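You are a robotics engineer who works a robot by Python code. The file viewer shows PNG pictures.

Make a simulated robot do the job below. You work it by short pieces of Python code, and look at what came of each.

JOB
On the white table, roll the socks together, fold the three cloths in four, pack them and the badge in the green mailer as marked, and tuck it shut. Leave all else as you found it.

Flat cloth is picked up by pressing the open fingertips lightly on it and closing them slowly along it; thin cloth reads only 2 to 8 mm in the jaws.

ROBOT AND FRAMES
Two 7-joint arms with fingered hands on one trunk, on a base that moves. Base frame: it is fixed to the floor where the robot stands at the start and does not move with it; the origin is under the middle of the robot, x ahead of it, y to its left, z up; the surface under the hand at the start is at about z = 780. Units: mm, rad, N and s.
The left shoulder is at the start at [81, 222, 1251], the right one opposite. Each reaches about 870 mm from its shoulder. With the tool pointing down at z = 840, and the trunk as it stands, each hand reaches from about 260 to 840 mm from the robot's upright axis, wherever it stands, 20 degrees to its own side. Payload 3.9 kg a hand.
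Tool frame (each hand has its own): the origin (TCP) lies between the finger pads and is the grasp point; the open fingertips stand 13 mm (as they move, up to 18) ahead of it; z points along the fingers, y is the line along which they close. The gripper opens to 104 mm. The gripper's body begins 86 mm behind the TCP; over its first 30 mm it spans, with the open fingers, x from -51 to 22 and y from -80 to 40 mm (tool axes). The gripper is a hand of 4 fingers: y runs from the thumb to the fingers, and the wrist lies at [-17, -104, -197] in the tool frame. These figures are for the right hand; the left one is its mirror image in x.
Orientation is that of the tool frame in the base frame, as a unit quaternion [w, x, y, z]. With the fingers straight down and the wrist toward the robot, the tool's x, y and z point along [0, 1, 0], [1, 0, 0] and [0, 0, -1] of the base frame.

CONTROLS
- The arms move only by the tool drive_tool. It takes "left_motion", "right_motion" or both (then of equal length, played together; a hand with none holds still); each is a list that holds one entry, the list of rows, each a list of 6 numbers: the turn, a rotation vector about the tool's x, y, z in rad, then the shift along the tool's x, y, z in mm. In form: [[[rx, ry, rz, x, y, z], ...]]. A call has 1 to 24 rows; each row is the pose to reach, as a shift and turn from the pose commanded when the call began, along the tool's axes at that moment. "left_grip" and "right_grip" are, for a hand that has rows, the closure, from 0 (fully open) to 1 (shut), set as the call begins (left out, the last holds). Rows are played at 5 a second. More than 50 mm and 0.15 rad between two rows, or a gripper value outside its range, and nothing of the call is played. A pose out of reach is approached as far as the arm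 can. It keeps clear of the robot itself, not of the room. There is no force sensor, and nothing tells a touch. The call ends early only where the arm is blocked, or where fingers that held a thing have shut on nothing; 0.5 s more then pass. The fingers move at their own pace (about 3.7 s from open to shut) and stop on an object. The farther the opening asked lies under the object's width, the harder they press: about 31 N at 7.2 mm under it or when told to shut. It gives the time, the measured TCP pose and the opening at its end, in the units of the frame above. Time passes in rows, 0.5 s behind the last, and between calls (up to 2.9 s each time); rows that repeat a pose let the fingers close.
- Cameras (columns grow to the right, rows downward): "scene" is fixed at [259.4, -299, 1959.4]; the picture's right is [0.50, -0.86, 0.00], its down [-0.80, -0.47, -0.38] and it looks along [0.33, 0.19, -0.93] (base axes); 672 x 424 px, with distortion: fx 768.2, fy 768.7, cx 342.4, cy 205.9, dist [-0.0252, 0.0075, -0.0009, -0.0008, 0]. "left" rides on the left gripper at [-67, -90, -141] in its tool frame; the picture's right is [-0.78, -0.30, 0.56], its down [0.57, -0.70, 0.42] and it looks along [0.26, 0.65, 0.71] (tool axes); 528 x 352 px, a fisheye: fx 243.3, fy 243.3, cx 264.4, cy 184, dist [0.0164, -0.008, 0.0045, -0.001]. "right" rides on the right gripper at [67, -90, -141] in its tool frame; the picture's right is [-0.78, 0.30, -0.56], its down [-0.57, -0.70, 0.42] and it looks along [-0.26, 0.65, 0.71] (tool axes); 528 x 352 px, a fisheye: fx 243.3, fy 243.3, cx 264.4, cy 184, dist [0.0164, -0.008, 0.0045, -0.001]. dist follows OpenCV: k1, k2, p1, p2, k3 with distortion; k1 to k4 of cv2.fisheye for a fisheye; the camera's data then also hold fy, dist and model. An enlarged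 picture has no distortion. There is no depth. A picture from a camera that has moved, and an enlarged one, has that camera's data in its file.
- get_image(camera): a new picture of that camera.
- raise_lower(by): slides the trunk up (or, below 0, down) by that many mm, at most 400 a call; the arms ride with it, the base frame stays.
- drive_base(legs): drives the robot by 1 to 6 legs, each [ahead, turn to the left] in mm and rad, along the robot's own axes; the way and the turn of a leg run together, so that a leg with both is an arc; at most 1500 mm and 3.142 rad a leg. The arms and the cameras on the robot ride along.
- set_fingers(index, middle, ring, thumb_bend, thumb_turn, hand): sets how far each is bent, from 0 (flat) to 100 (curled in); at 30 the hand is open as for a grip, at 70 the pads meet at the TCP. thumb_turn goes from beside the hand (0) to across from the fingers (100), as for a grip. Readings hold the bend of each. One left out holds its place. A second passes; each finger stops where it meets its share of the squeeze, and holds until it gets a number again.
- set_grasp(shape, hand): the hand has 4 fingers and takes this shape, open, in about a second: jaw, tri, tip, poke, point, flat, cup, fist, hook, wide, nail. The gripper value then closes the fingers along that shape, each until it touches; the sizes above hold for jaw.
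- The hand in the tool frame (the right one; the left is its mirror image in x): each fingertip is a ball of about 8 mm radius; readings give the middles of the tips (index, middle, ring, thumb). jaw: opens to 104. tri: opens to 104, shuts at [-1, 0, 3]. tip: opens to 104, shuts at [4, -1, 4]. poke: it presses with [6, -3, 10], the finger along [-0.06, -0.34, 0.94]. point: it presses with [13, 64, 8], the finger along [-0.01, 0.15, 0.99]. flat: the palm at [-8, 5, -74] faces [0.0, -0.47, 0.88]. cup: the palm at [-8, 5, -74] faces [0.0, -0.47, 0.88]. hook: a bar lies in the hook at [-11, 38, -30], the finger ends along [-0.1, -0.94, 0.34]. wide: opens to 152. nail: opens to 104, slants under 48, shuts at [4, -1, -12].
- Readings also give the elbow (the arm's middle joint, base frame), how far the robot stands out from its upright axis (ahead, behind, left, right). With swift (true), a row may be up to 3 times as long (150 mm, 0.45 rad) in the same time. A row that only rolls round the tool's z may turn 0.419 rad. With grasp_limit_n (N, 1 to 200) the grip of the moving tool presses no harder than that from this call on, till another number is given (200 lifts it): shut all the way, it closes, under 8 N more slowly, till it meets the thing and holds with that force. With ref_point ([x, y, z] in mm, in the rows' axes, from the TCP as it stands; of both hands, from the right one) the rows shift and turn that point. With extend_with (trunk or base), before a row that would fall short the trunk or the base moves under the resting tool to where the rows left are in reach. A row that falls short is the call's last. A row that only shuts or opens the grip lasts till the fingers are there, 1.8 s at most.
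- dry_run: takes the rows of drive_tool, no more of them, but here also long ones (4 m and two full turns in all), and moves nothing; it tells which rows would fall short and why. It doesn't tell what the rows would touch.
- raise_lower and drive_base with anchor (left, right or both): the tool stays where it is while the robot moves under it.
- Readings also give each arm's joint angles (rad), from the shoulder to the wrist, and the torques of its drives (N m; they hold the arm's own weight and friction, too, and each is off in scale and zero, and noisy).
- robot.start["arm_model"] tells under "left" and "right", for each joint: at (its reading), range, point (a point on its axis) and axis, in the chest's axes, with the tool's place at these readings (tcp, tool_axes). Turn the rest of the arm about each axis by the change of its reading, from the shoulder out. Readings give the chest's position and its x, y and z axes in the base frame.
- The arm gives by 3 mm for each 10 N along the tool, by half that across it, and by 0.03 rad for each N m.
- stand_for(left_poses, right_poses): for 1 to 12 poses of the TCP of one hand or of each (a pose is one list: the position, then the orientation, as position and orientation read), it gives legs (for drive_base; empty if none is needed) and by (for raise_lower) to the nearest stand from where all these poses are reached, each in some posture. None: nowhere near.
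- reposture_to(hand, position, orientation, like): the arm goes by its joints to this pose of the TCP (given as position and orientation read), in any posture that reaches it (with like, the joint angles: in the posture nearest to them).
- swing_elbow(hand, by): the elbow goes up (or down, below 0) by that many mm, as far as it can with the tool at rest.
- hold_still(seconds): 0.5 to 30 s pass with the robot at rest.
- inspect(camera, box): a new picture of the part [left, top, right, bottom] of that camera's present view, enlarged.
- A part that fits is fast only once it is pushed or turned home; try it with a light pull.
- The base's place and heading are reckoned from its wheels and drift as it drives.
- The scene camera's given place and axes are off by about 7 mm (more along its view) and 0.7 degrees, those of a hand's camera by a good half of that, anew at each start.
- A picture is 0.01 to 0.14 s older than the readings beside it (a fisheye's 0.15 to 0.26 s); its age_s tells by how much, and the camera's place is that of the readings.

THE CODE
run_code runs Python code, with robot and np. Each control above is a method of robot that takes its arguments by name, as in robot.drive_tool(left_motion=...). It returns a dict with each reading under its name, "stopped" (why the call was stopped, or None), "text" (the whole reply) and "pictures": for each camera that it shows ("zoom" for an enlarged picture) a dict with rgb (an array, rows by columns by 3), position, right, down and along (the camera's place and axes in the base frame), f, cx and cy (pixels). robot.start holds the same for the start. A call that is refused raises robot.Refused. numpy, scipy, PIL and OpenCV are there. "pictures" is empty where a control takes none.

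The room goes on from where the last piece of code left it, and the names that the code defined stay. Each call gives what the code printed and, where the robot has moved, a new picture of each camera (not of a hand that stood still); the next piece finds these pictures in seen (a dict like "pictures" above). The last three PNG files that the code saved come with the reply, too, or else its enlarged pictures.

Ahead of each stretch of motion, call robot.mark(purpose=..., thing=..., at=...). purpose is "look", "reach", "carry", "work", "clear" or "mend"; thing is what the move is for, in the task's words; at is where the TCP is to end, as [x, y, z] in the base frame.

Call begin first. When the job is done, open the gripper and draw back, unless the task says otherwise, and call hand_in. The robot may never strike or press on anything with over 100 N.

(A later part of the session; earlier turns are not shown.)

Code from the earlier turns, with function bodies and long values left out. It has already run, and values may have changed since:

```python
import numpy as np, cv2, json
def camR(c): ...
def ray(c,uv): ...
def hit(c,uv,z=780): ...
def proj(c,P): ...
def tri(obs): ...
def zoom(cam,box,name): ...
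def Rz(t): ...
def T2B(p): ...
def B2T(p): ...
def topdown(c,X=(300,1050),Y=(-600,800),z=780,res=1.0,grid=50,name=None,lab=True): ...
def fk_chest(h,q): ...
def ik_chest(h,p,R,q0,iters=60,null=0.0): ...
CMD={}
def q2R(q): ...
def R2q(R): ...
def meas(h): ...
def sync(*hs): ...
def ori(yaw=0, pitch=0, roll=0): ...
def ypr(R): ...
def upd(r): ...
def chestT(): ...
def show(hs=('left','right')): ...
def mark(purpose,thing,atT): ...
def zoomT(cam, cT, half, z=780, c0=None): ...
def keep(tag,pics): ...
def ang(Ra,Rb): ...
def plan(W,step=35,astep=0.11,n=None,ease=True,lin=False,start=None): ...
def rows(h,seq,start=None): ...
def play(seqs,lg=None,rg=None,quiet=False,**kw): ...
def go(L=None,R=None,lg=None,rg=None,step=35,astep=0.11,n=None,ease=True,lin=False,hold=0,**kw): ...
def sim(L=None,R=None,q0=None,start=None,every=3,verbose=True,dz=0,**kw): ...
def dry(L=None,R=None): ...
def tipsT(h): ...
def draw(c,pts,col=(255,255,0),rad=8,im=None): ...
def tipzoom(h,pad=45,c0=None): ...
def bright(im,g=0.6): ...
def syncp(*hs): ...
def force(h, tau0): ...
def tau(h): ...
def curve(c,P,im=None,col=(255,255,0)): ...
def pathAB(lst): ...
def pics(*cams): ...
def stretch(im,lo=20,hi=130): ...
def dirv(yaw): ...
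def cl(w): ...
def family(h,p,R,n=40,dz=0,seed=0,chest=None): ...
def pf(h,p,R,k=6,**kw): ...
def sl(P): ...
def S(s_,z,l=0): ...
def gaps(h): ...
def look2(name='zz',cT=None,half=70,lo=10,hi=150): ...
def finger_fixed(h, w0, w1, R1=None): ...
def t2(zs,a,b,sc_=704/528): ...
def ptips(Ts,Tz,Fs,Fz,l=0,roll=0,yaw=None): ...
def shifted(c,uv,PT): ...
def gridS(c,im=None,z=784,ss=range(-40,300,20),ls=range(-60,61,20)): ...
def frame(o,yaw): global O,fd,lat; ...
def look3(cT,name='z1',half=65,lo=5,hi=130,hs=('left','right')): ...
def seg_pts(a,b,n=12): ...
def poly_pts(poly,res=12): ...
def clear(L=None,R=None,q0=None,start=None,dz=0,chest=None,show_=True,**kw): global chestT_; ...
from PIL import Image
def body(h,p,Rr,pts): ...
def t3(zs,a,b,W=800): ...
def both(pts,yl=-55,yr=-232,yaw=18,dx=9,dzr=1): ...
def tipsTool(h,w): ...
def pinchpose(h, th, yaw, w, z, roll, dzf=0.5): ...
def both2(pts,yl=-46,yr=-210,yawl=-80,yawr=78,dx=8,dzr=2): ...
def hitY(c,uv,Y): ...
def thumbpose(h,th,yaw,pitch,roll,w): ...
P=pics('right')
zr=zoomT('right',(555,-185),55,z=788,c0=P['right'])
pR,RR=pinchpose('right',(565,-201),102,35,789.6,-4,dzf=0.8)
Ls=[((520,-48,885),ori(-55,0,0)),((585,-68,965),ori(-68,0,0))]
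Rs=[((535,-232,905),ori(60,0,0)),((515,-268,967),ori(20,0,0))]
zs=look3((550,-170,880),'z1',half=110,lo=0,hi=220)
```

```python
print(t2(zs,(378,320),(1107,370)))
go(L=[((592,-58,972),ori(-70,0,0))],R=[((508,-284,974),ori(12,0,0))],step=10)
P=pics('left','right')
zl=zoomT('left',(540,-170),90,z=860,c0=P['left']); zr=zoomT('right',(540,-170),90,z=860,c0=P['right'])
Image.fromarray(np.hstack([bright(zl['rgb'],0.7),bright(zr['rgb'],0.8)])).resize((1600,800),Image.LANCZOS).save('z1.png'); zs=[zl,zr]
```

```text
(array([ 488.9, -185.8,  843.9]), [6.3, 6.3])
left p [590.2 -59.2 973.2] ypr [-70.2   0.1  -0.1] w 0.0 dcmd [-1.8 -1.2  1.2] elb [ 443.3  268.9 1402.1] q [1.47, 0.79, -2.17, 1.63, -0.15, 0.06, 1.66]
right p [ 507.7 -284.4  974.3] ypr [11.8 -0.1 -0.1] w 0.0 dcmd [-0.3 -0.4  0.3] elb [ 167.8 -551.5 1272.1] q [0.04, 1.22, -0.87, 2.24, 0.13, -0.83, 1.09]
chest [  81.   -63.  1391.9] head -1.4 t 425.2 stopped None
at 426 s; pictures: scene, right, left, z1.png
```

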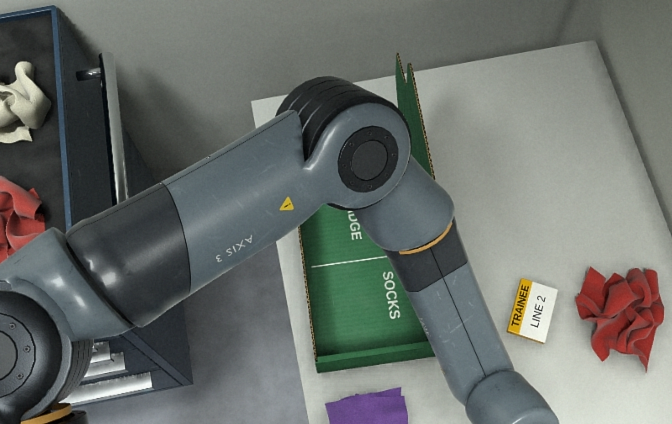

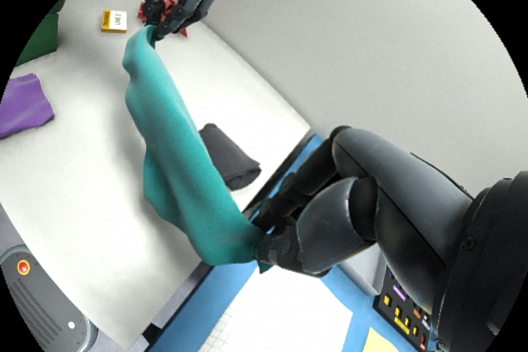

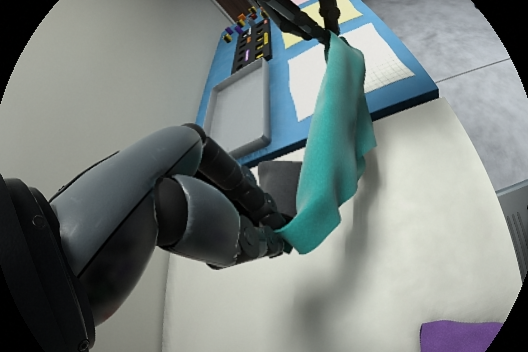

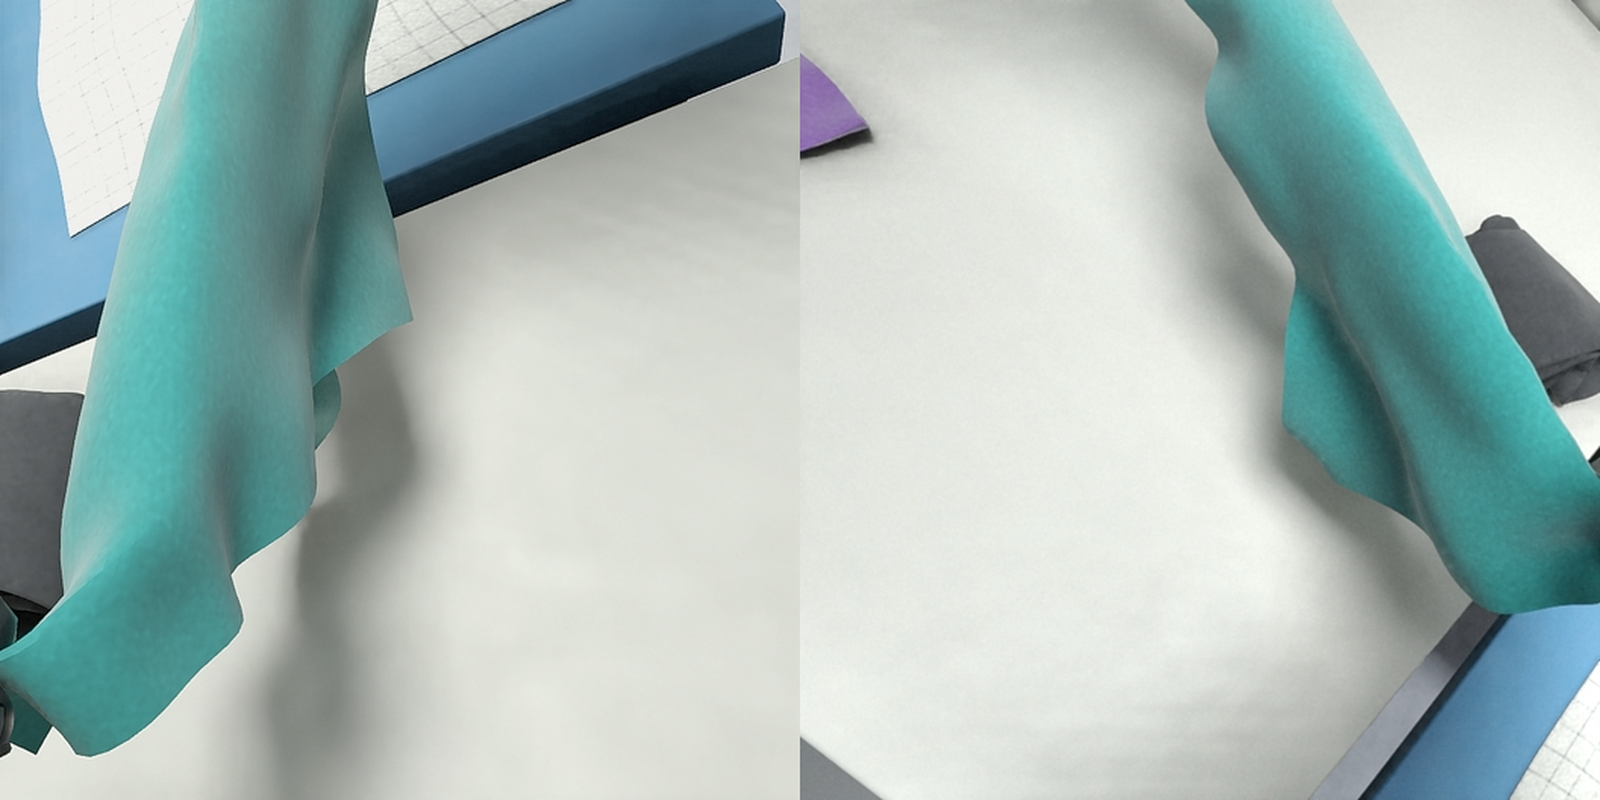

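```python
RL_=ori(-52,0,0); RR_=ori(33,0,0)
Ls1=[((455,-45,962),RL_)]; Rs1=[((470,-282,964),RR_)]
Ls2=[((470,-44,928),RL_),((500,-42,895),RL_),((535,-40,855),RL_),((565,-38,815),RL_)]
Rs2=[((485,-281,930),RR_),((515,-279,897),RR_),((550,-277,857),RR_),((580,-275,817),RR_)]
q=clear(L=Ls1,R=Rs1); clear(L=Ls2,R=Rs2,q0=q,start={'left':(np.array(Ls1[-1][0],float),RL_),'right':(np.array(Rs1[-1][0],float),RR_)})
go(L=Ls1,R=Rs1,step=28,quiet=True)
go(L=Ls2,R=Rs2,step=20)
P=pics('left','right')
zl=zoomT('left',(490,-160),100,z=790,c0=P['left']); zr=zoomT('right',(500,-170),100,z=795,c0=P['right'])
Image.fromarray(np.hstack([bright(zl['rgb'],0.7),bright(zr['rgb'],0.8)])).resize((1600,800),Image.LANCZOS).save('z1.png'); zs=[zl,zr]
a=topdown(zl,X=(370,630),Y=(-310,-10),z=787,res=0.4,grid=20); b=topdown(zr,X=(370,630),Y=(-310,-10),z=789,res=0.4,grid=20)
Image.fromarray(np.hstack([a,b])).save('td.png')
```

```text
left n 5 ikerr 0.0 margin 0.3 (3, 4) {'lid': (103, 'fore2', 0), 'walls': (234, 'thumb', 4), 'cab': (416, 'fore1', 4)} q [1.39, 0.91, -2.27, 2.13, -0.22, -0.59, 1.82] elb [ 423.1  305.1 1389.6]
right n 5 ikerr 0.2 margin 0.25 (4, 4) {'lid': (375, 'fing', 4), 'walls': (463, 'fing', 4), 'cab': (650, 'cam', 0)} q [0.07, 1.4, -0.97, 2.26, 0.24, -0.52, 0.82] elb [ 167.1 -568.2 1318.7]
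arms (146, 'fing', 'fing', 2)
left n 7 ikerr 0.0 margin 0.31 (3, 0) {'lid': (28, 'fore2', 6), 'walls': (146, 'wrist', 6), 'cab': (354, 'elbow', 6)} q [0.97, 0.64, -1.98, 1.31, -0.42, -0.17, 1.85] elb [ 401.7  266.8 1260. ]
right n 7 ikerr 0.0 margin 0.31 (4, 0) {'lid': (370, 'fing', 3), 'walls': (434, 'fing', 5), 'cab': (658, 'cam', 0)} q [0.38, 0.89, -1.2, 1.52, 0.41, -0.33, 0.58] elb [ 252.  -490.9 1211. ]
arms (150, 'fing', 'fing', 6)
left p [564.1 -39.1 815.3] ypr [-52.3  -0.    0. ] w 0.0 dcmd [-0.9 -1.1  0.3] elb [ 402.3  266.3 1260.1] q [0.97, 0.64, -1.98, 1.31, -0.42, -0.17, 1.85]
right p [ 579.5 -275.1  817.1] ypr [32.7  0.1 -0.1] w 0.0 dcmd [-0.5 -0.1  0.1] elb [ 250.6 -491.1 1210.1] q [0.37, 0.89, -1.18, 1.52, 0.4, -0.34, 0.59]
chest [  81.1  -63.5 1391.9] head -1.4 t 431.0 stopped None
at 431 s; pictures: scene, right, left, z1.png, td.png
```

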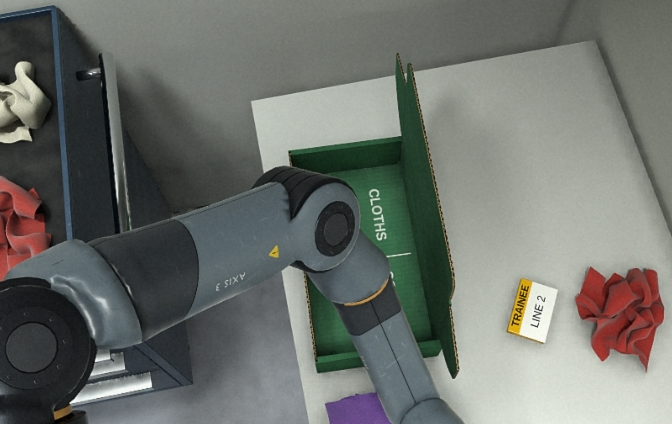

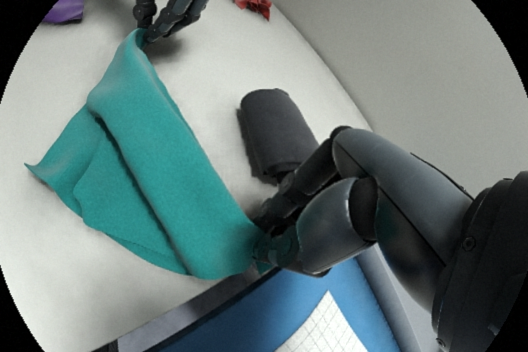

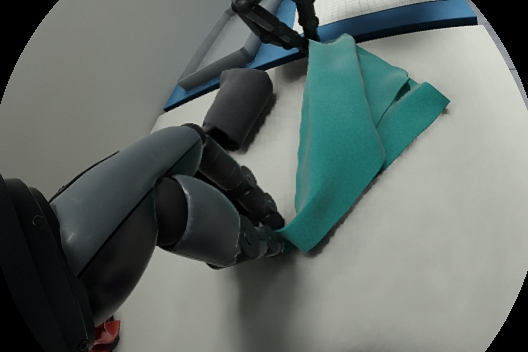

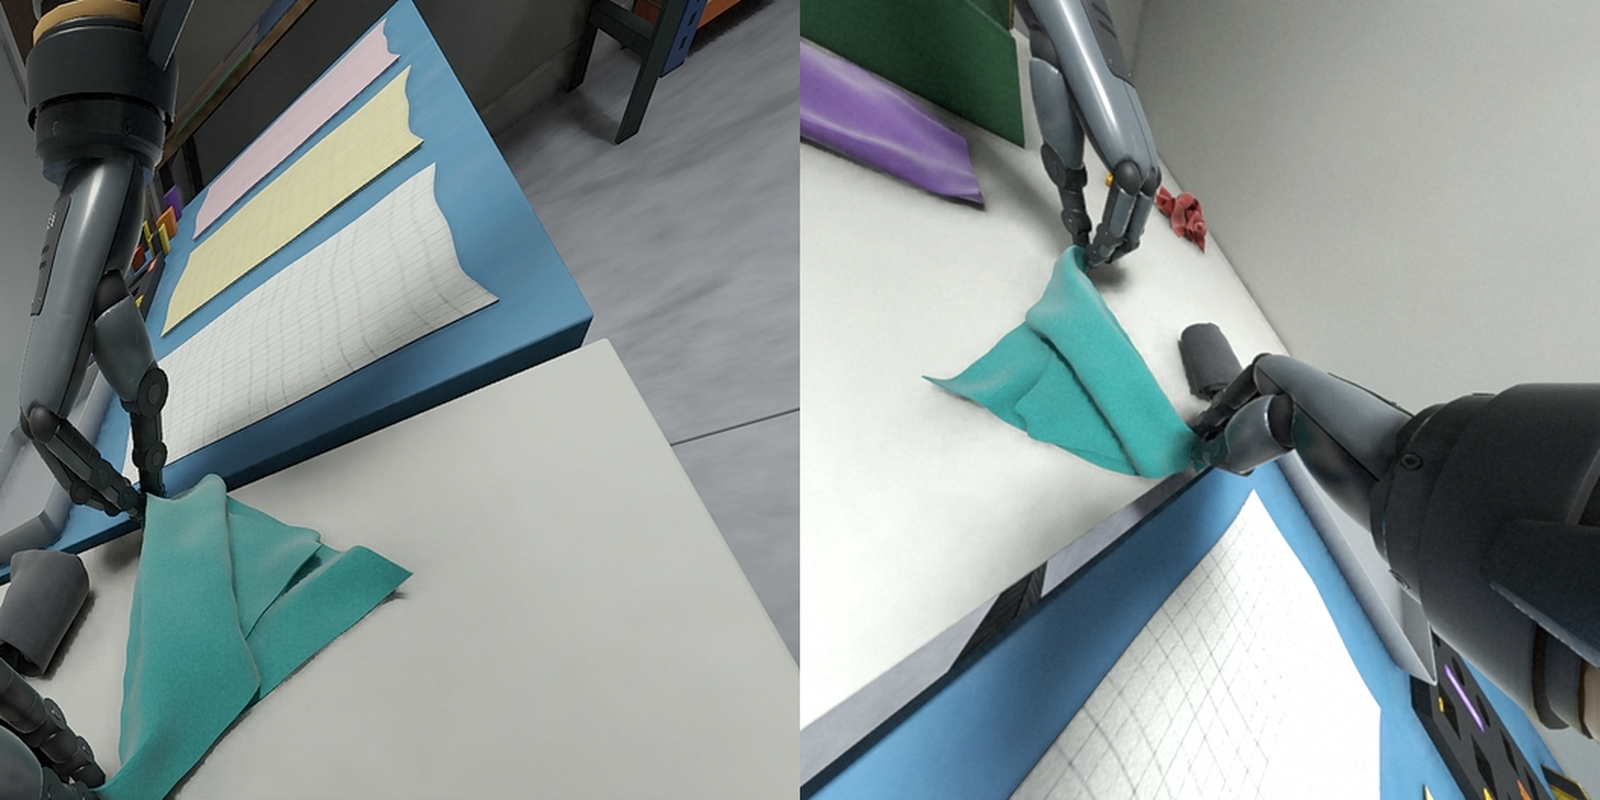

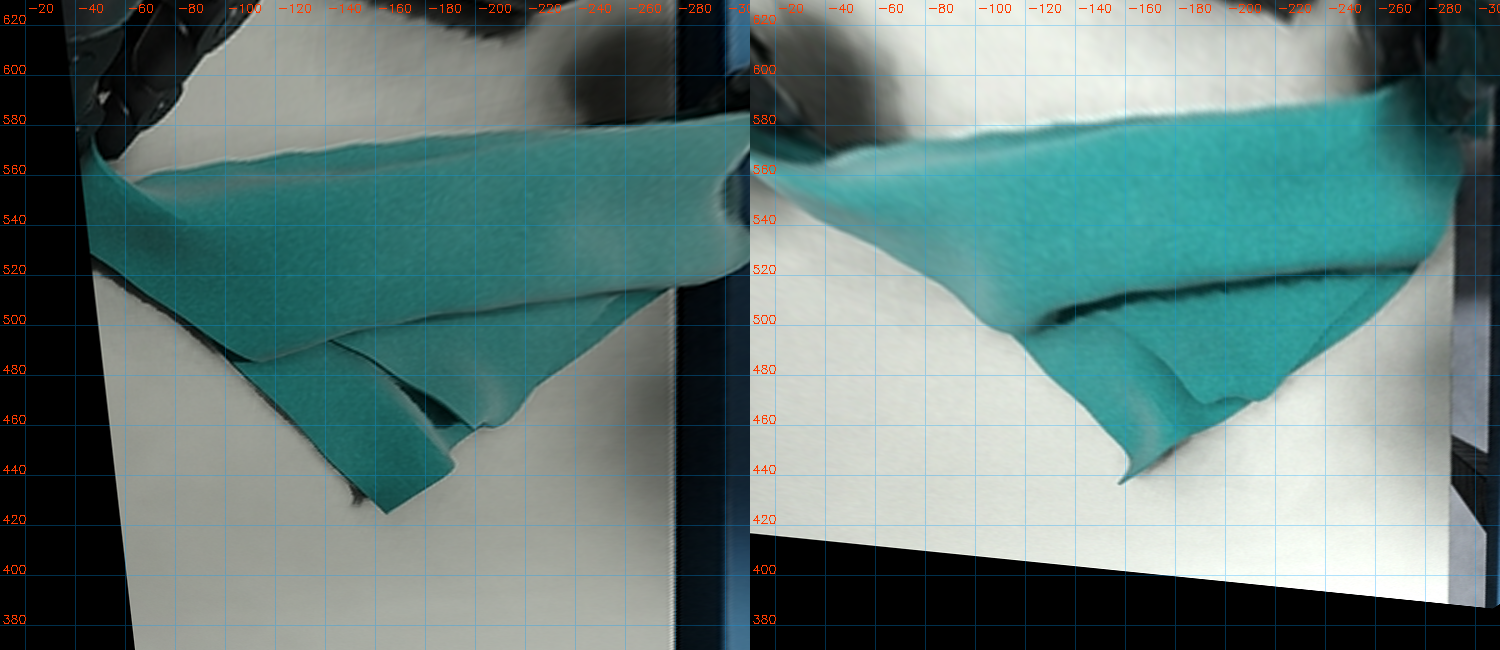

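```python
print(t3(zs,(412,574),(922,376)))
p_,R_=CMD['right']
mark('clear','teal cloth',(520,-230,870))
go(R=[(p_+[0,2,-12],R_)],n=2,hold=1,rg=cl(30),quiet=True)
pR,RR=pinchpose('right',(423,-162),3,30,792.3,-5,dzf=-1.0)
print(pR,tipsTool('right',30)@RR.T+pR)
Rs=[(p_+[0,0,25],R_),((520,-225,868),ori(20,0,-2)),(pR+[-2,0,40],RR)]
clear(R=Rs+[(pR,RR)])
mark('reach','teal cloth',pR)
go(R=Rs,step=30)
P=pics('left','right')
zl=zoomT('left',(450,-165),45,z=790,c0=P['left']); zr=zoomT('right',(455,-165),45,z=790,c0=P['right'])
Image.fromarray(np.hstack([bright(zl['rgb'],0.7),bright(zr['rgb'],0.7)])).resize((1600,800),Image.LANCZOS).save('z1.png'); zs=[zl,zr]
a=topdown(zr,X=(400,520),Y=(-220,-100),z=788,res=0.16,grid=10,name='td'); print(tipsT('right'))
```

```text
(array([ 431.3, -158.8,  791.5]), [5.6, 5.6])
[ 446.4 -160.5  795.4] [[ 468.5 -150.7  791.3]
 [ 469.9 -171.1  792.2]
 [ 470.  -191.2  797.9]
 [ 423.  -162.   792.3]]
right n 9 ikerr 0.2 margin 0.63 (4, 4) {'lid': (268, 'cam', 7), 'walls': (265, 'cam', 8), 'cab': (474, 'cam', 7)} q [-0.11, 0.48, -1.03, 1.61, -0.56, -0.92, 1.27] elb [ 122.9 -397.2 1123.5]
arms (70, 'cam', 'cam', 7)
right p [ 444.1 -160.   835.4] ypr [ 3.  -0.2 -4.9] w 29.7 dcmd [-0.2  0.5 -0. ] elb [ 118.9 -412.1 1130.8] q [-0.13, 0.53, -1.04, 1.78, -0.51, -1.01, 1.21]
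chest [  81.1  -63.5 1392.3] head -1.4 t 434.4 stopped None
[[ 465.7 -150.4  830.1]
 [ 468.  -170.6  831.7]
 [ 469.1 -190.5  837.3]
 [ 421.2 -161.4  832.3]]
at 434 s; pictures: scene, right, z1.png, td.png
```

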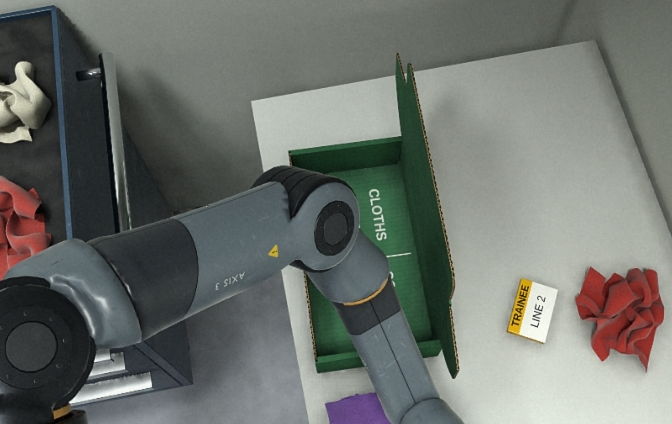

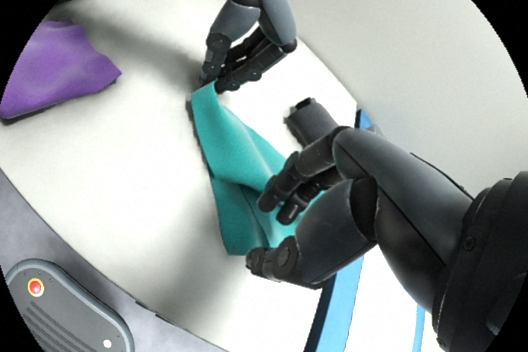

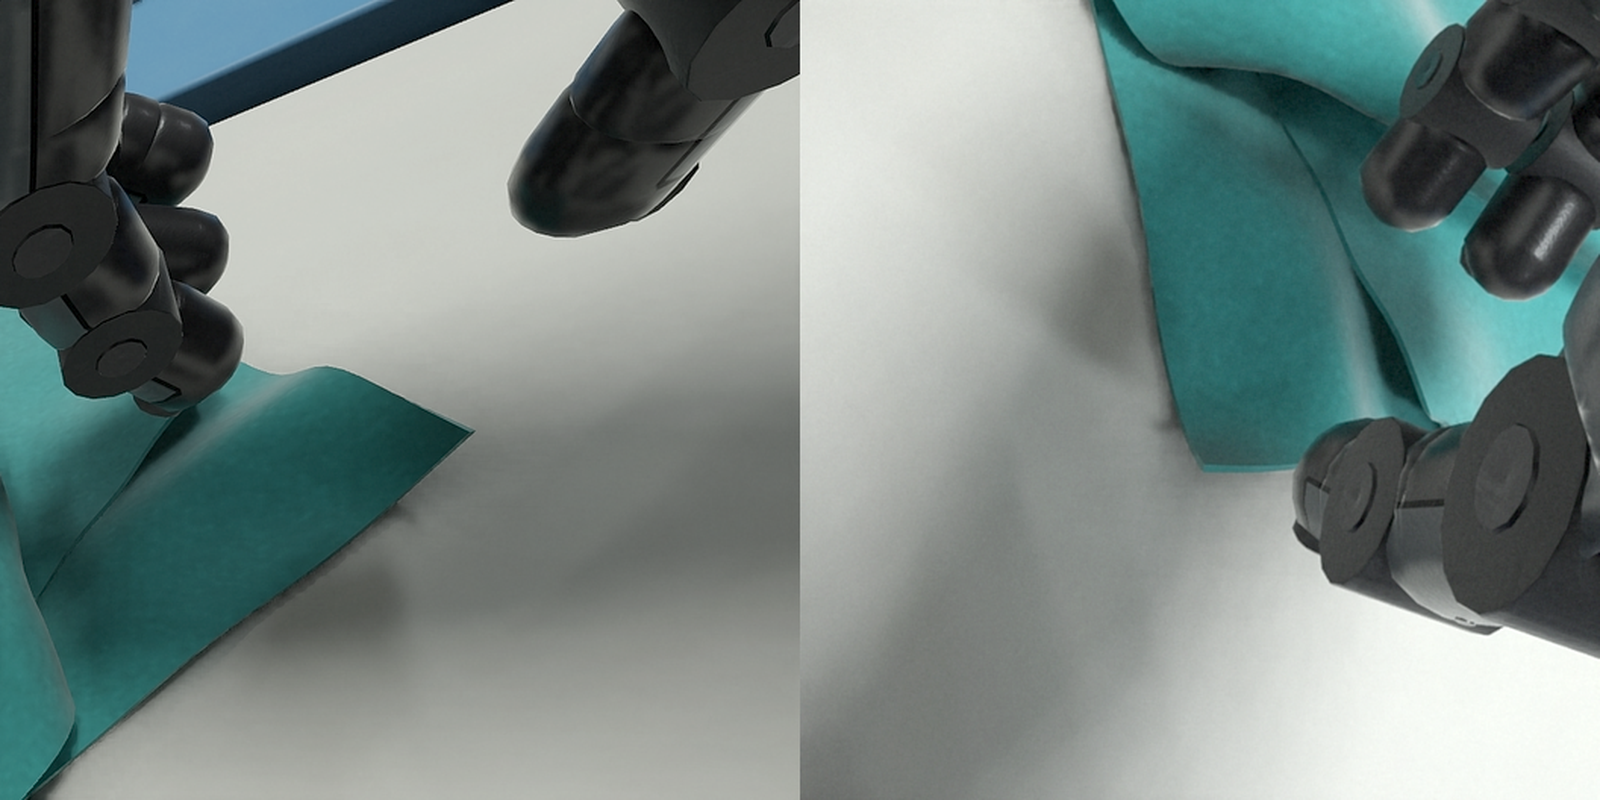

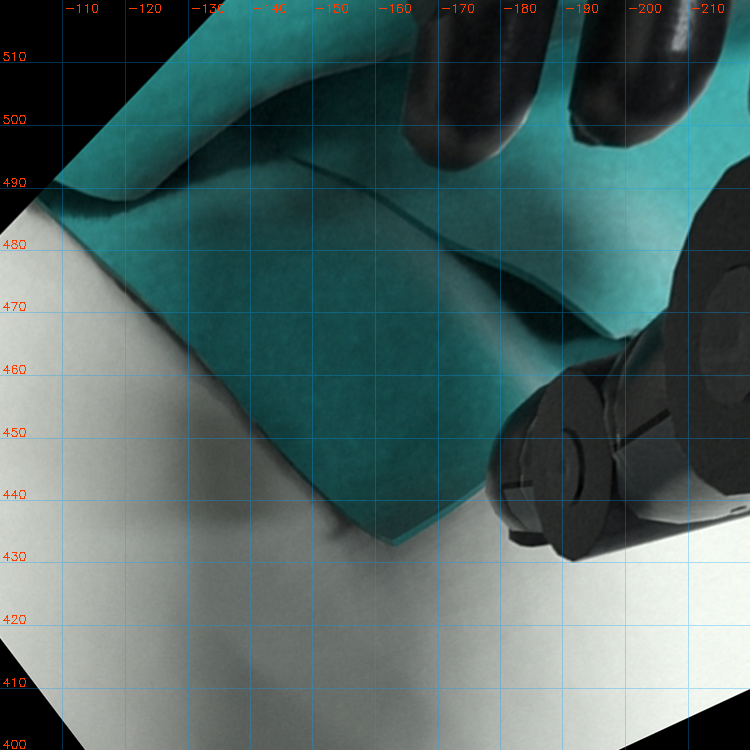

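```python
import inspect as _insp
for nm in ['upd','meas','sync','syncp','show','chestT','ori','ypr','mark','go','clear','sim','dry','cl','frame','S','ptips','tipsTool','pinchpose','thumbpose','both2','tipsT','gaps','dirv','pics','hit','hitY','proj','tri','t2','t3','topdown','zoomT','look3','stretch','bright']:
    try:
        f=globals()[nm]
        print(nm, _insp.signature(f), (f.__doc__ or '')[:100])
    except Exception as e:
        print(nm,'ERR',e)
show()
```

```text
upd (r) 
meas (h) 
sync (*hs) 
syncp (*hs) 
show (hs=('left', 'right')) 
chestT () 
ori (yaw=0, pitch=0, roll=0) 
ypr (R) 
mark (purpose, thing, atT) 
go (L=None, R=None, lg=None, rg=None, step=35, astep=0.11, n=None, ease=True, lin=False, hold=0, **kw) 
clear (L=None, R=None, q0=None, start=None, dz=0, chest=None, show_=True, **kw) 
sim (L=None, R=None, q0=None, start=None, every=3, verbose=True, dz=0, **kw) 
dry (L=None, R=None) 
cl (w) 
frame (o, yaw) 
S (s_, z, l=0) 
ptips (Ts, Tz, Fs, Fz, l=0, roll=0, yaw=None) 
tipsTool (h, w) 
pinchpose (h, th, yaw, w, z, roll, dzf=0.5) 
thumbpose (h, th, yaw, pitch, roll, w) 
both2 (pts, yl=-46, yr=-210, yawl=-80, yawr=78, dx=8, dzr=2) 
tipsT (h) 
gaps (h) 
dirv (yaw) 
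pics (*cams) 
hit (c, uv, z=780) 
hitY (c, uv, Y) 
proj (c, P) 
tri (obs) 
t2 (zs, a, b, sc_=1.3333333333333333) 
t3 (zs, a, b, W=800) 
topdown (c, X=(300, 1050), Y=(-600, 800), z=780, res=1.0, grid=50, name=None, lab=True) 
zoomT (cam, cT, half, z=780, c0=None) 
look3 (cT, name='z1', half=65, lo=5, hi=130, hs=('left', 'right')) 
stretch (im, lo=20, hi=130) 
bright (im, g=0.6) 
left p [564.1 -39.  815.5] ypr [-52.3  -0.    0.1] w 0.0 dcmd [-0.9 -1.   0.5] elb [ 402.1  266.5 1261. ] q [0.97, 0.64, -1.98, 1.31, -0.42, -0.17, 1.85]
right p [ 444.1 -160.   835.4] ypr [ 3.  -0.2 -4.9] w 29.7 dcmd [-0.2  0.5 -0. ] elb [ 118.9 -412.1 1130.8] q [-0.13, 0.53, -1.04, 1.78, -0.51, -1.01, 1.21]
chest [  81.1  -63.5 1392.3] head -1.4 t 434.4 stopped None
at 434 s; pictures: none, as the robot has not moved
```

```python
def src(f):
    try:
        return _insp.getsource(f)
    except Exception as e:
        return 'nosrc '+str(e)
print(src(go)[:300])
P_=pics('scene','left','right')
print(type(P_), P_.keys() if hasattr(P_,'keys') else len(P_))
from PIL import Image
for k in ['scene','left','right']:
    im=P_[k]['rgb']
    Image.fromarray(im).resize((im.shape[1]*2,im.shape[0]*2),Image.LANCZOS).save('v_%s.png'%k)
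```

```text
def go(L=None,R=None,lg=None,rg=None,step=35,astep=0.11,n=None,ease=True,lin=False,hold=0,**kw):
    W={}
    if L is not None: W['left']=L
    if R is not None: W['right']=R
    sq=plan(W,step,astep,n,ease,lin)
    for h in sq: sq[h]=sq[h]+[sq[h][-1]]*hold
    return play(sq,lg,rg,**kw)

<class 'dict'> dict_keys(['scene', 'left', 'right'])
at 434 s; pictures: v_scene.png, v_left.png, v_right.png
```

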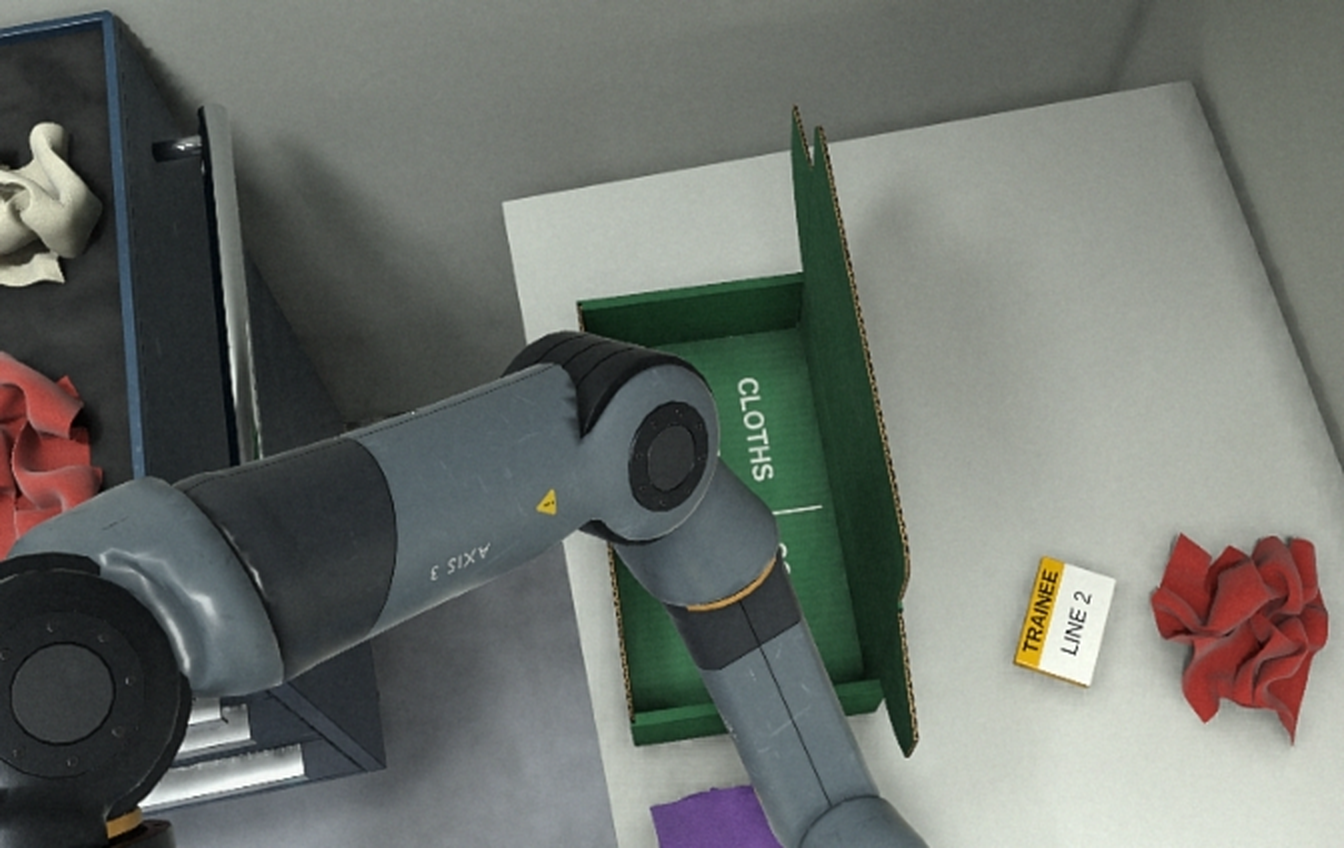

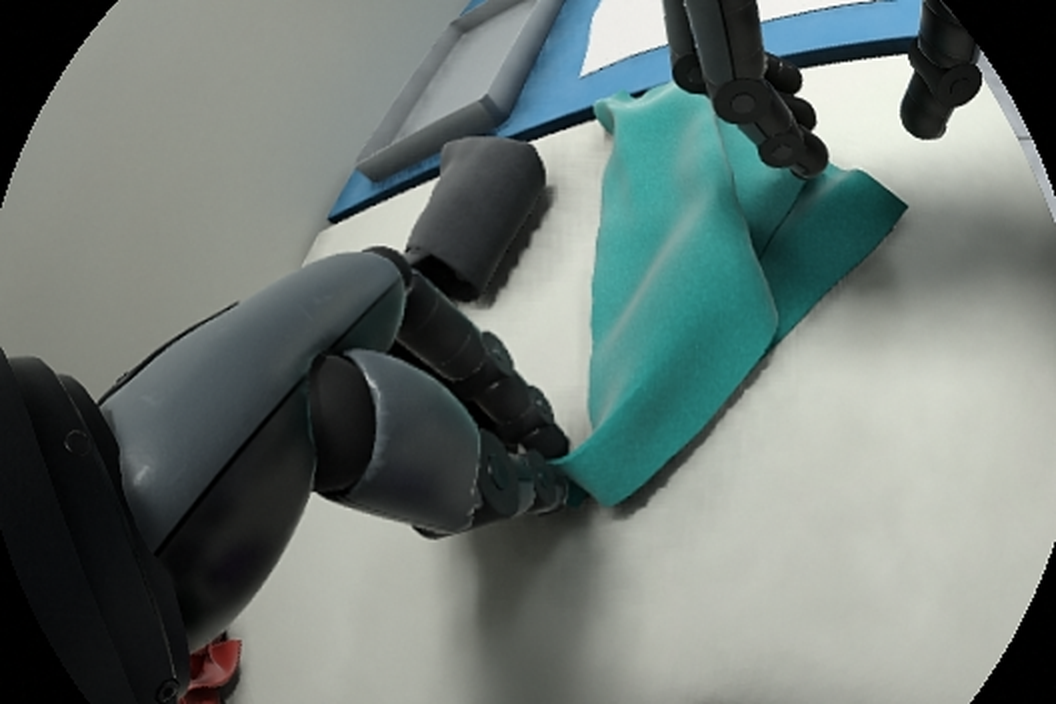

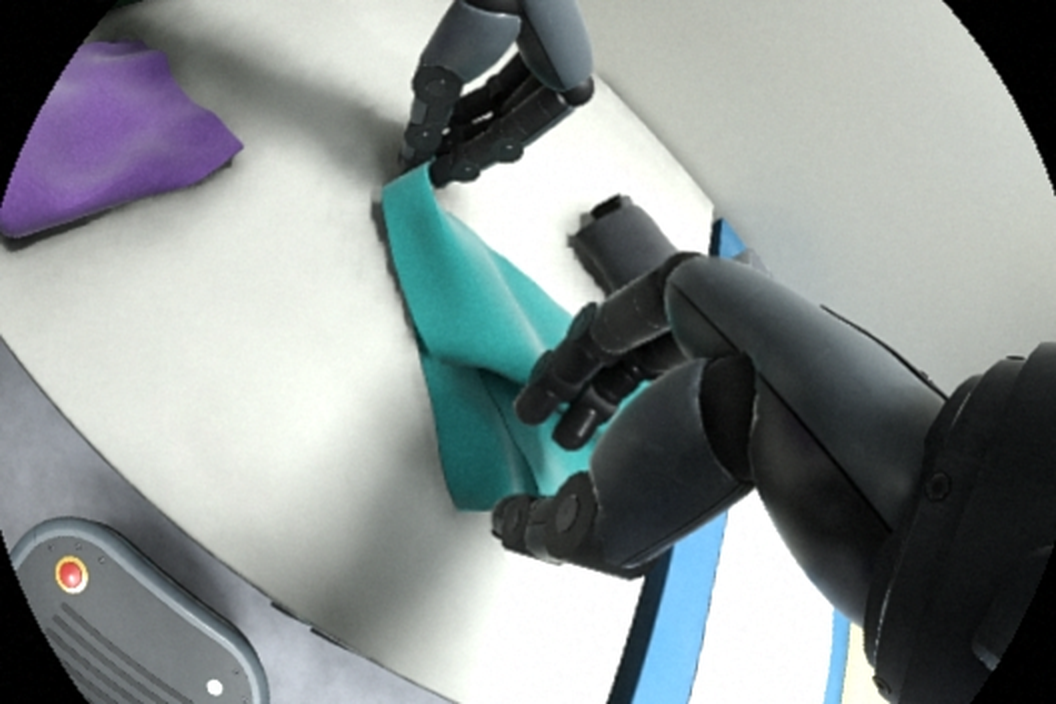

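```python
a=topdown(P_['right'],X=(370,650),Y=(-330,20),z=786,res=0.45,grid=20)
b=topdown(P_['left'],X=(370,650),Y=(-330,20),z=786,res=0.45,grid=20)
Image.fromarray(np.hstack([a,b])).save('td.png')
zs=look3((445,-155,790),'z1',half=55,lo=10,hi=200)
p,Rr=pinchpose('right',(420,-161),3,30,792.3,-5,dzf=-1.0)
print(p,ypr(Rr)); print((tipsTool('right',30)@Rr.T+p).round(1)); print(tipsT('right').round(1))
```

```text
[ 443.4 -159.5  795.4] [ 3.  -0.1 -5. ]
[[ 465.5 -149.7  791.3]
 [ 466.9 -170.1  792.2]
 [ 467.  -190.2  797.9]
 [ 420.  -161.   792.3]]
[[ 465.7 -150.4  830.1]
 [ 468.  -170.6  831.7]
 [ 469.1 -190.5  837.3]
 [ 421.2 -161.4  832.3]]
at 434 s; pictures: td.png, z1.png
```

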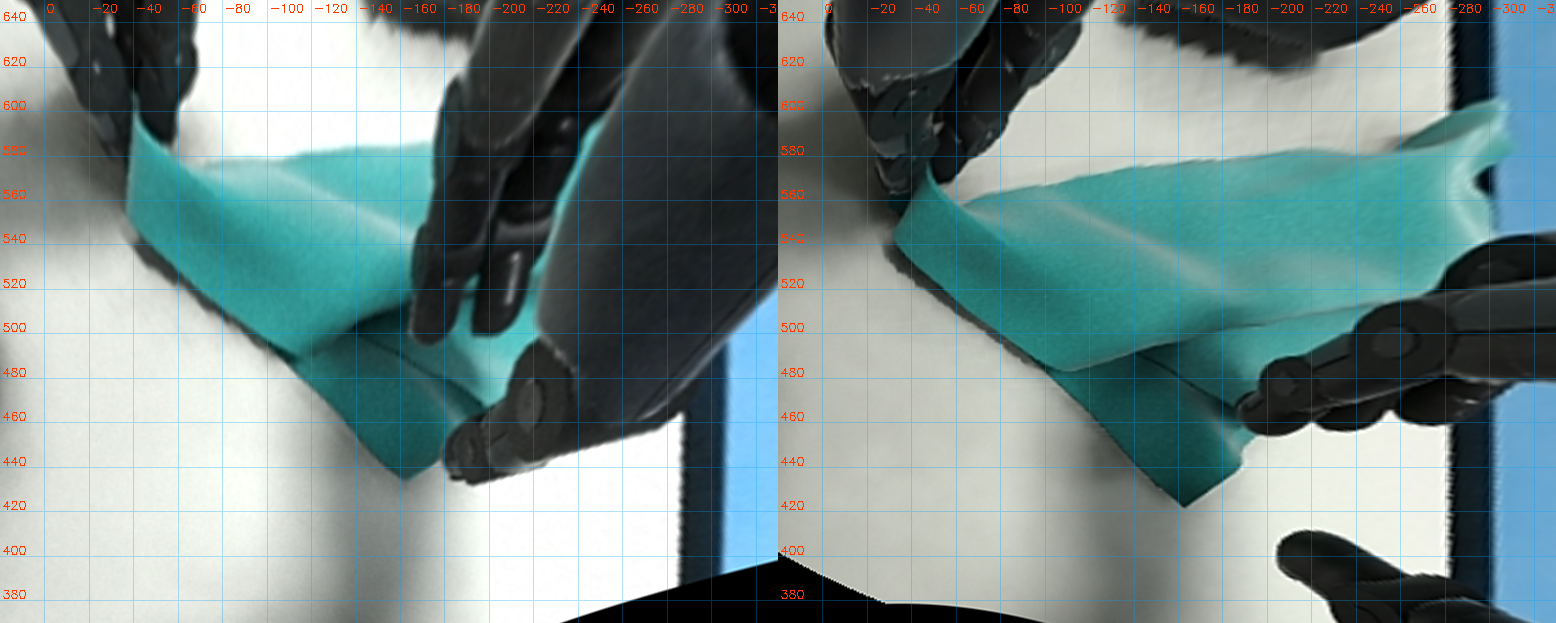

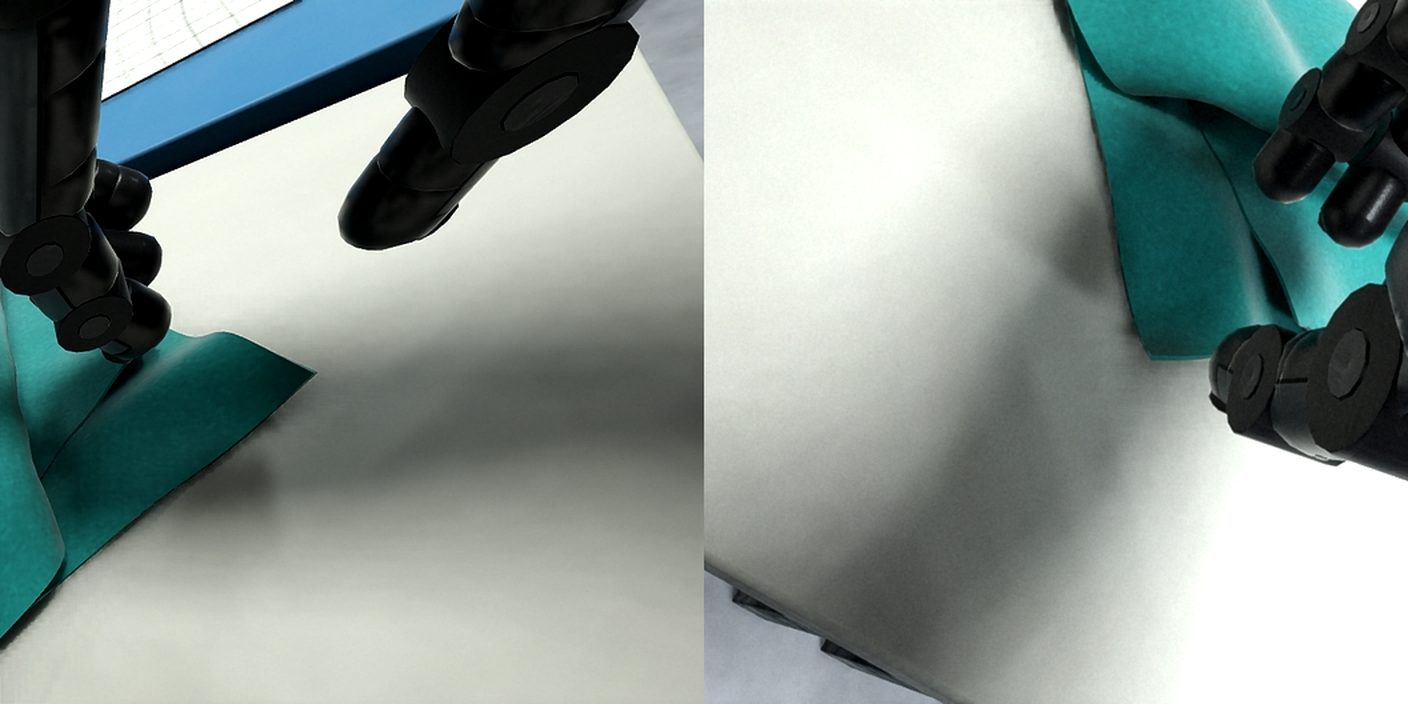

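```python
p,Rr=pinchpose('right',(419,-161),3,30,792.0,-5,dzf=-0.5)
mark('reach','teal cloth corner',p)
r=go(R=[(p,Rr)],step=20)
print(tipsT('right').round(1))
zs=look3((440,-158,790),'z1',half=45,lo=10,hi=200)
```

```text
right p [ 441.9 -159.1  794.9] ypr [ 2.9  0.2 -5. ] w 29.7 dcmd [-0.4  0.4 -0.5] elb [ 123.7 -400.5 1124.9] q [-0.11, 0.49, -1.06, 1.61, -0.58, -0.92, 1.31]
chest [  81.   -63.5 1392.2] head -1.4 t 435.7 stopped None
[[ 463.6 -149.5  789.7]
 [ 465.8 -169.8  791.4]
 [ 466.9 -189.6  797.1]
 [ 419.  -160.6  791.6]]
at 436 s; pictures: scene, right, z1.png
```

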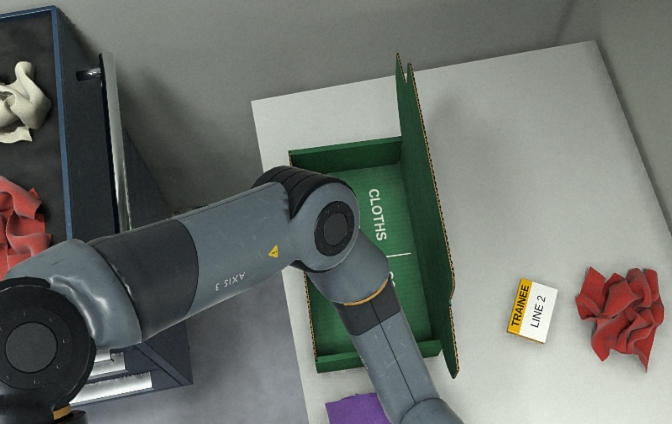

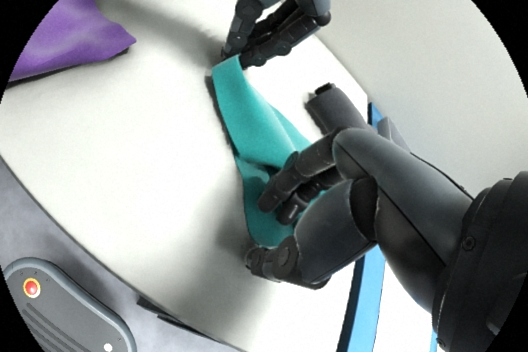

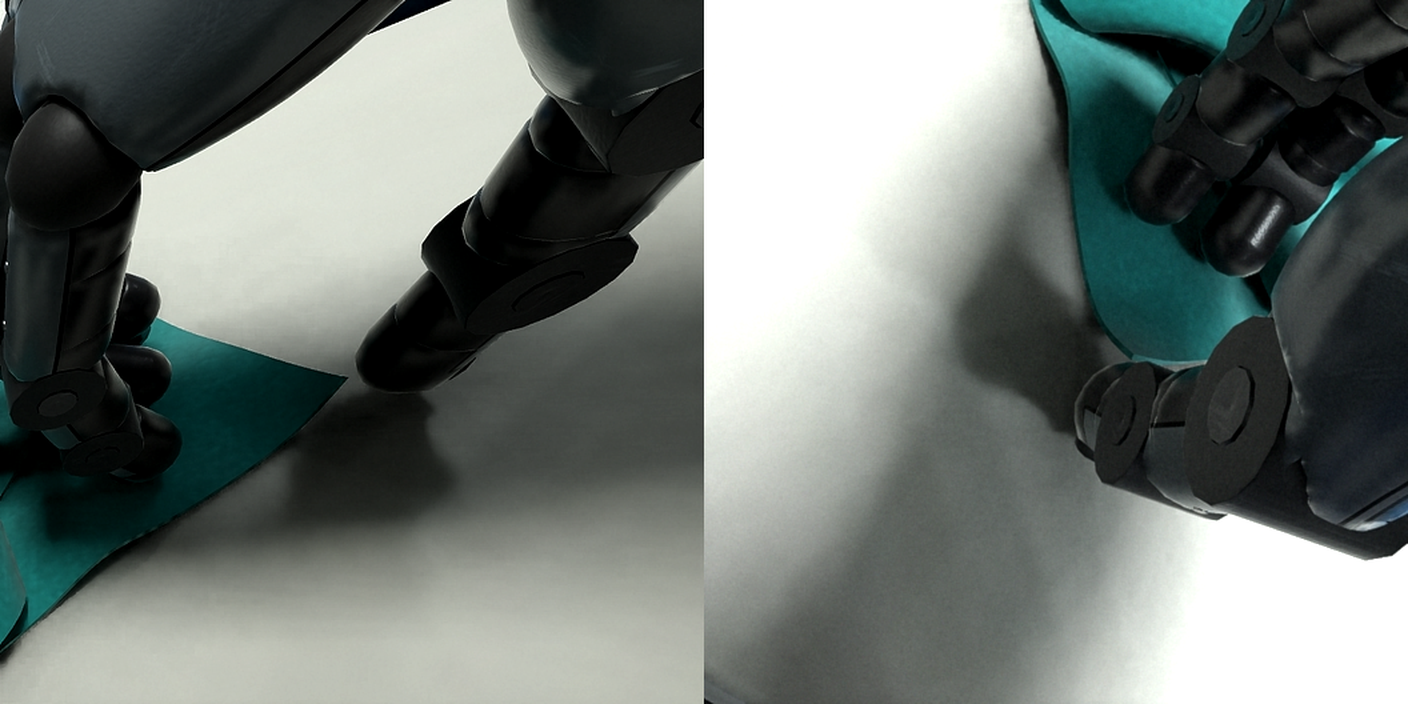

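```python
p,Rr=CMD['right']
p2=p+[0,0,-2.5]
mark('reach','teal cloth corner',p2)
r=go(R=[(p2,Rr)],n=1)
r=go(R=[(p2,Rr)],n=1,hold=5,rg=1.0,grasp_limit_n=10)
print(tipsT('right').round(1),gaps('right'))
zs=look3((440,-158,795),'z1',half=45,lo=10,hi=200)
```

```text
right p [ 442.2 -158.7  794.1] ypr [ 2.9  0.3 -5. ] w 29.8 dcmd [-0.1  0.8  1.2] elb [ 124.5 -399.8 1125. ] q [-0.11, 0.49, -1.06, 1.61, -0.58, -0.92, 1.31]
chest [  80.8  -63.4 1392.3] head -1.4 t 436.1 stopped None
right p [ 441.6 -159.5  793.5] ypr [ 2.9  0.4 -5. ] w 0.0 dcmd [-0.7  0.   0.6] elb [ 123.9 -400.4 1125. ] q [-0.11, 0.49, -1.06, 1.61, -0.58, -0.92, 1.31]
chest [  80.8  -63.5 1392.2] head -1.4 t 439.1 stopped None
[[ 443.4 -152.5  788.7]
 [ 441.9 -170.6  790.2]
 [ 442.8 -188.7  796.6]
 [ 436.1 -161.4  791. ]] [-4.3 -5.1 12.7]
at 439 s; pictures: scene, right, z1.png
```

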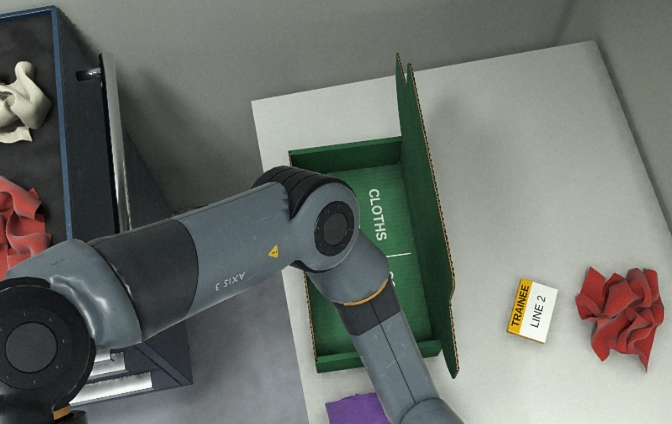

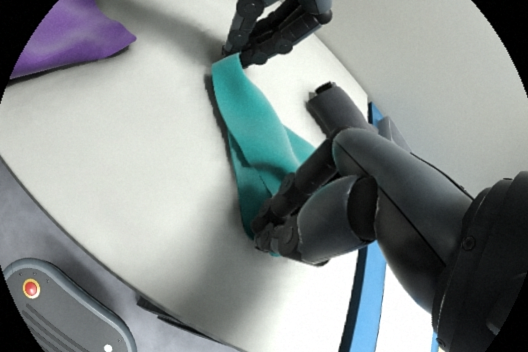

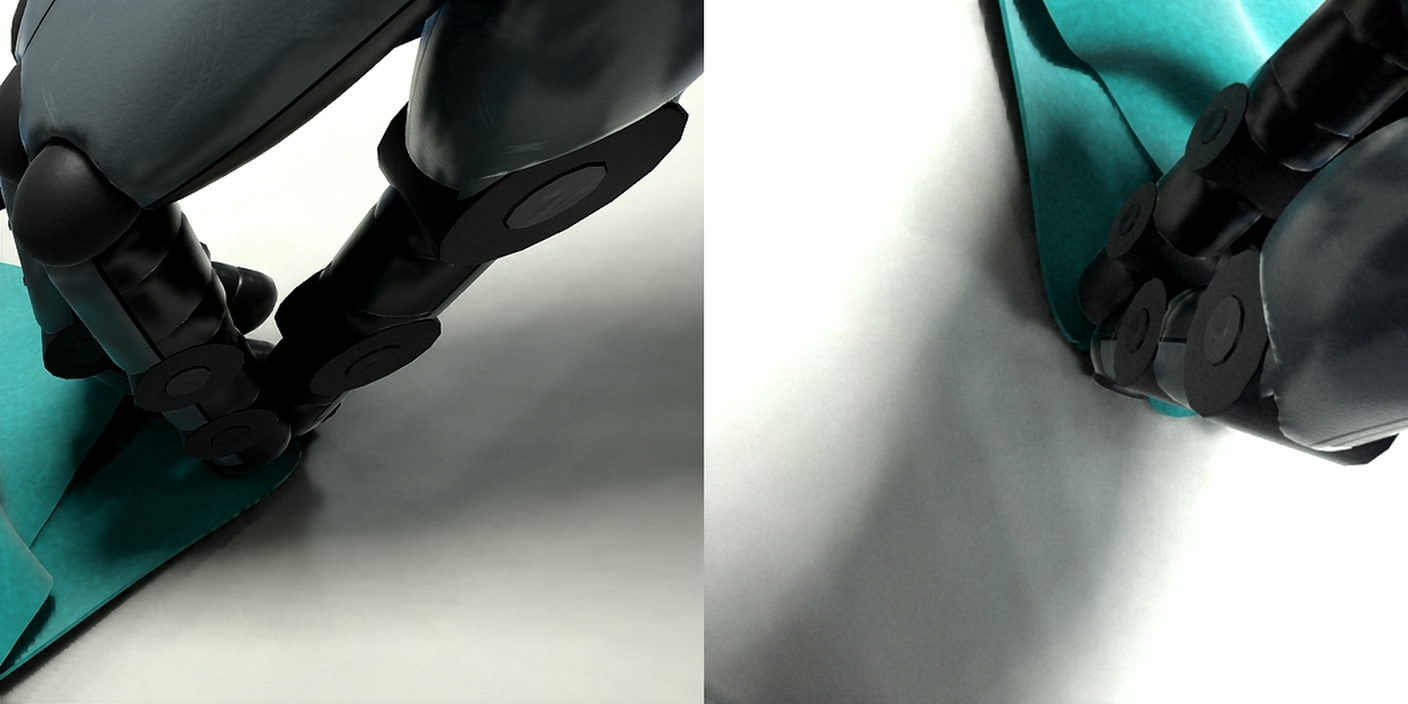

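```python
pl,Rl=CMD['left']; pr,Rr=CMD['right']
mark('work','teal cloth',(452,-160,845))
r=go(L=[((560,-40,850),ori(-55,0,0))],R=[((452,-160,845),ori(8,0,0))],step=25)
zs=look3((455,-158,835),'z1',half=55,lo=10,hi=200)
```

```text
left p [558.7 -40.5 850.8] ypr [-55.5  -0.2  -0.1] w 0.0 dcmd [-1.3 -0.5  0.8] elb [ 416.6  274.9 1296. ] q [1.09, 0.7, -2.05, 1.46, -0.37, -0.18, 1.84]
right p [ 451.6 -159.2  845.1] ypr [7.9 0.2 0.2] w 0.0 dcmd [-0.4  0.8  0.1] elb [ 128.  -436.5 1143.1] q [-0.09, 0.62, -1.04, 1.84, -0.4, -0.9, 1.19]
chest [  81.4  -63.6 1392.3] head -1.4 t 440.4 stopped None
at 441 s; pictures: scene, right, left, z1.png
```

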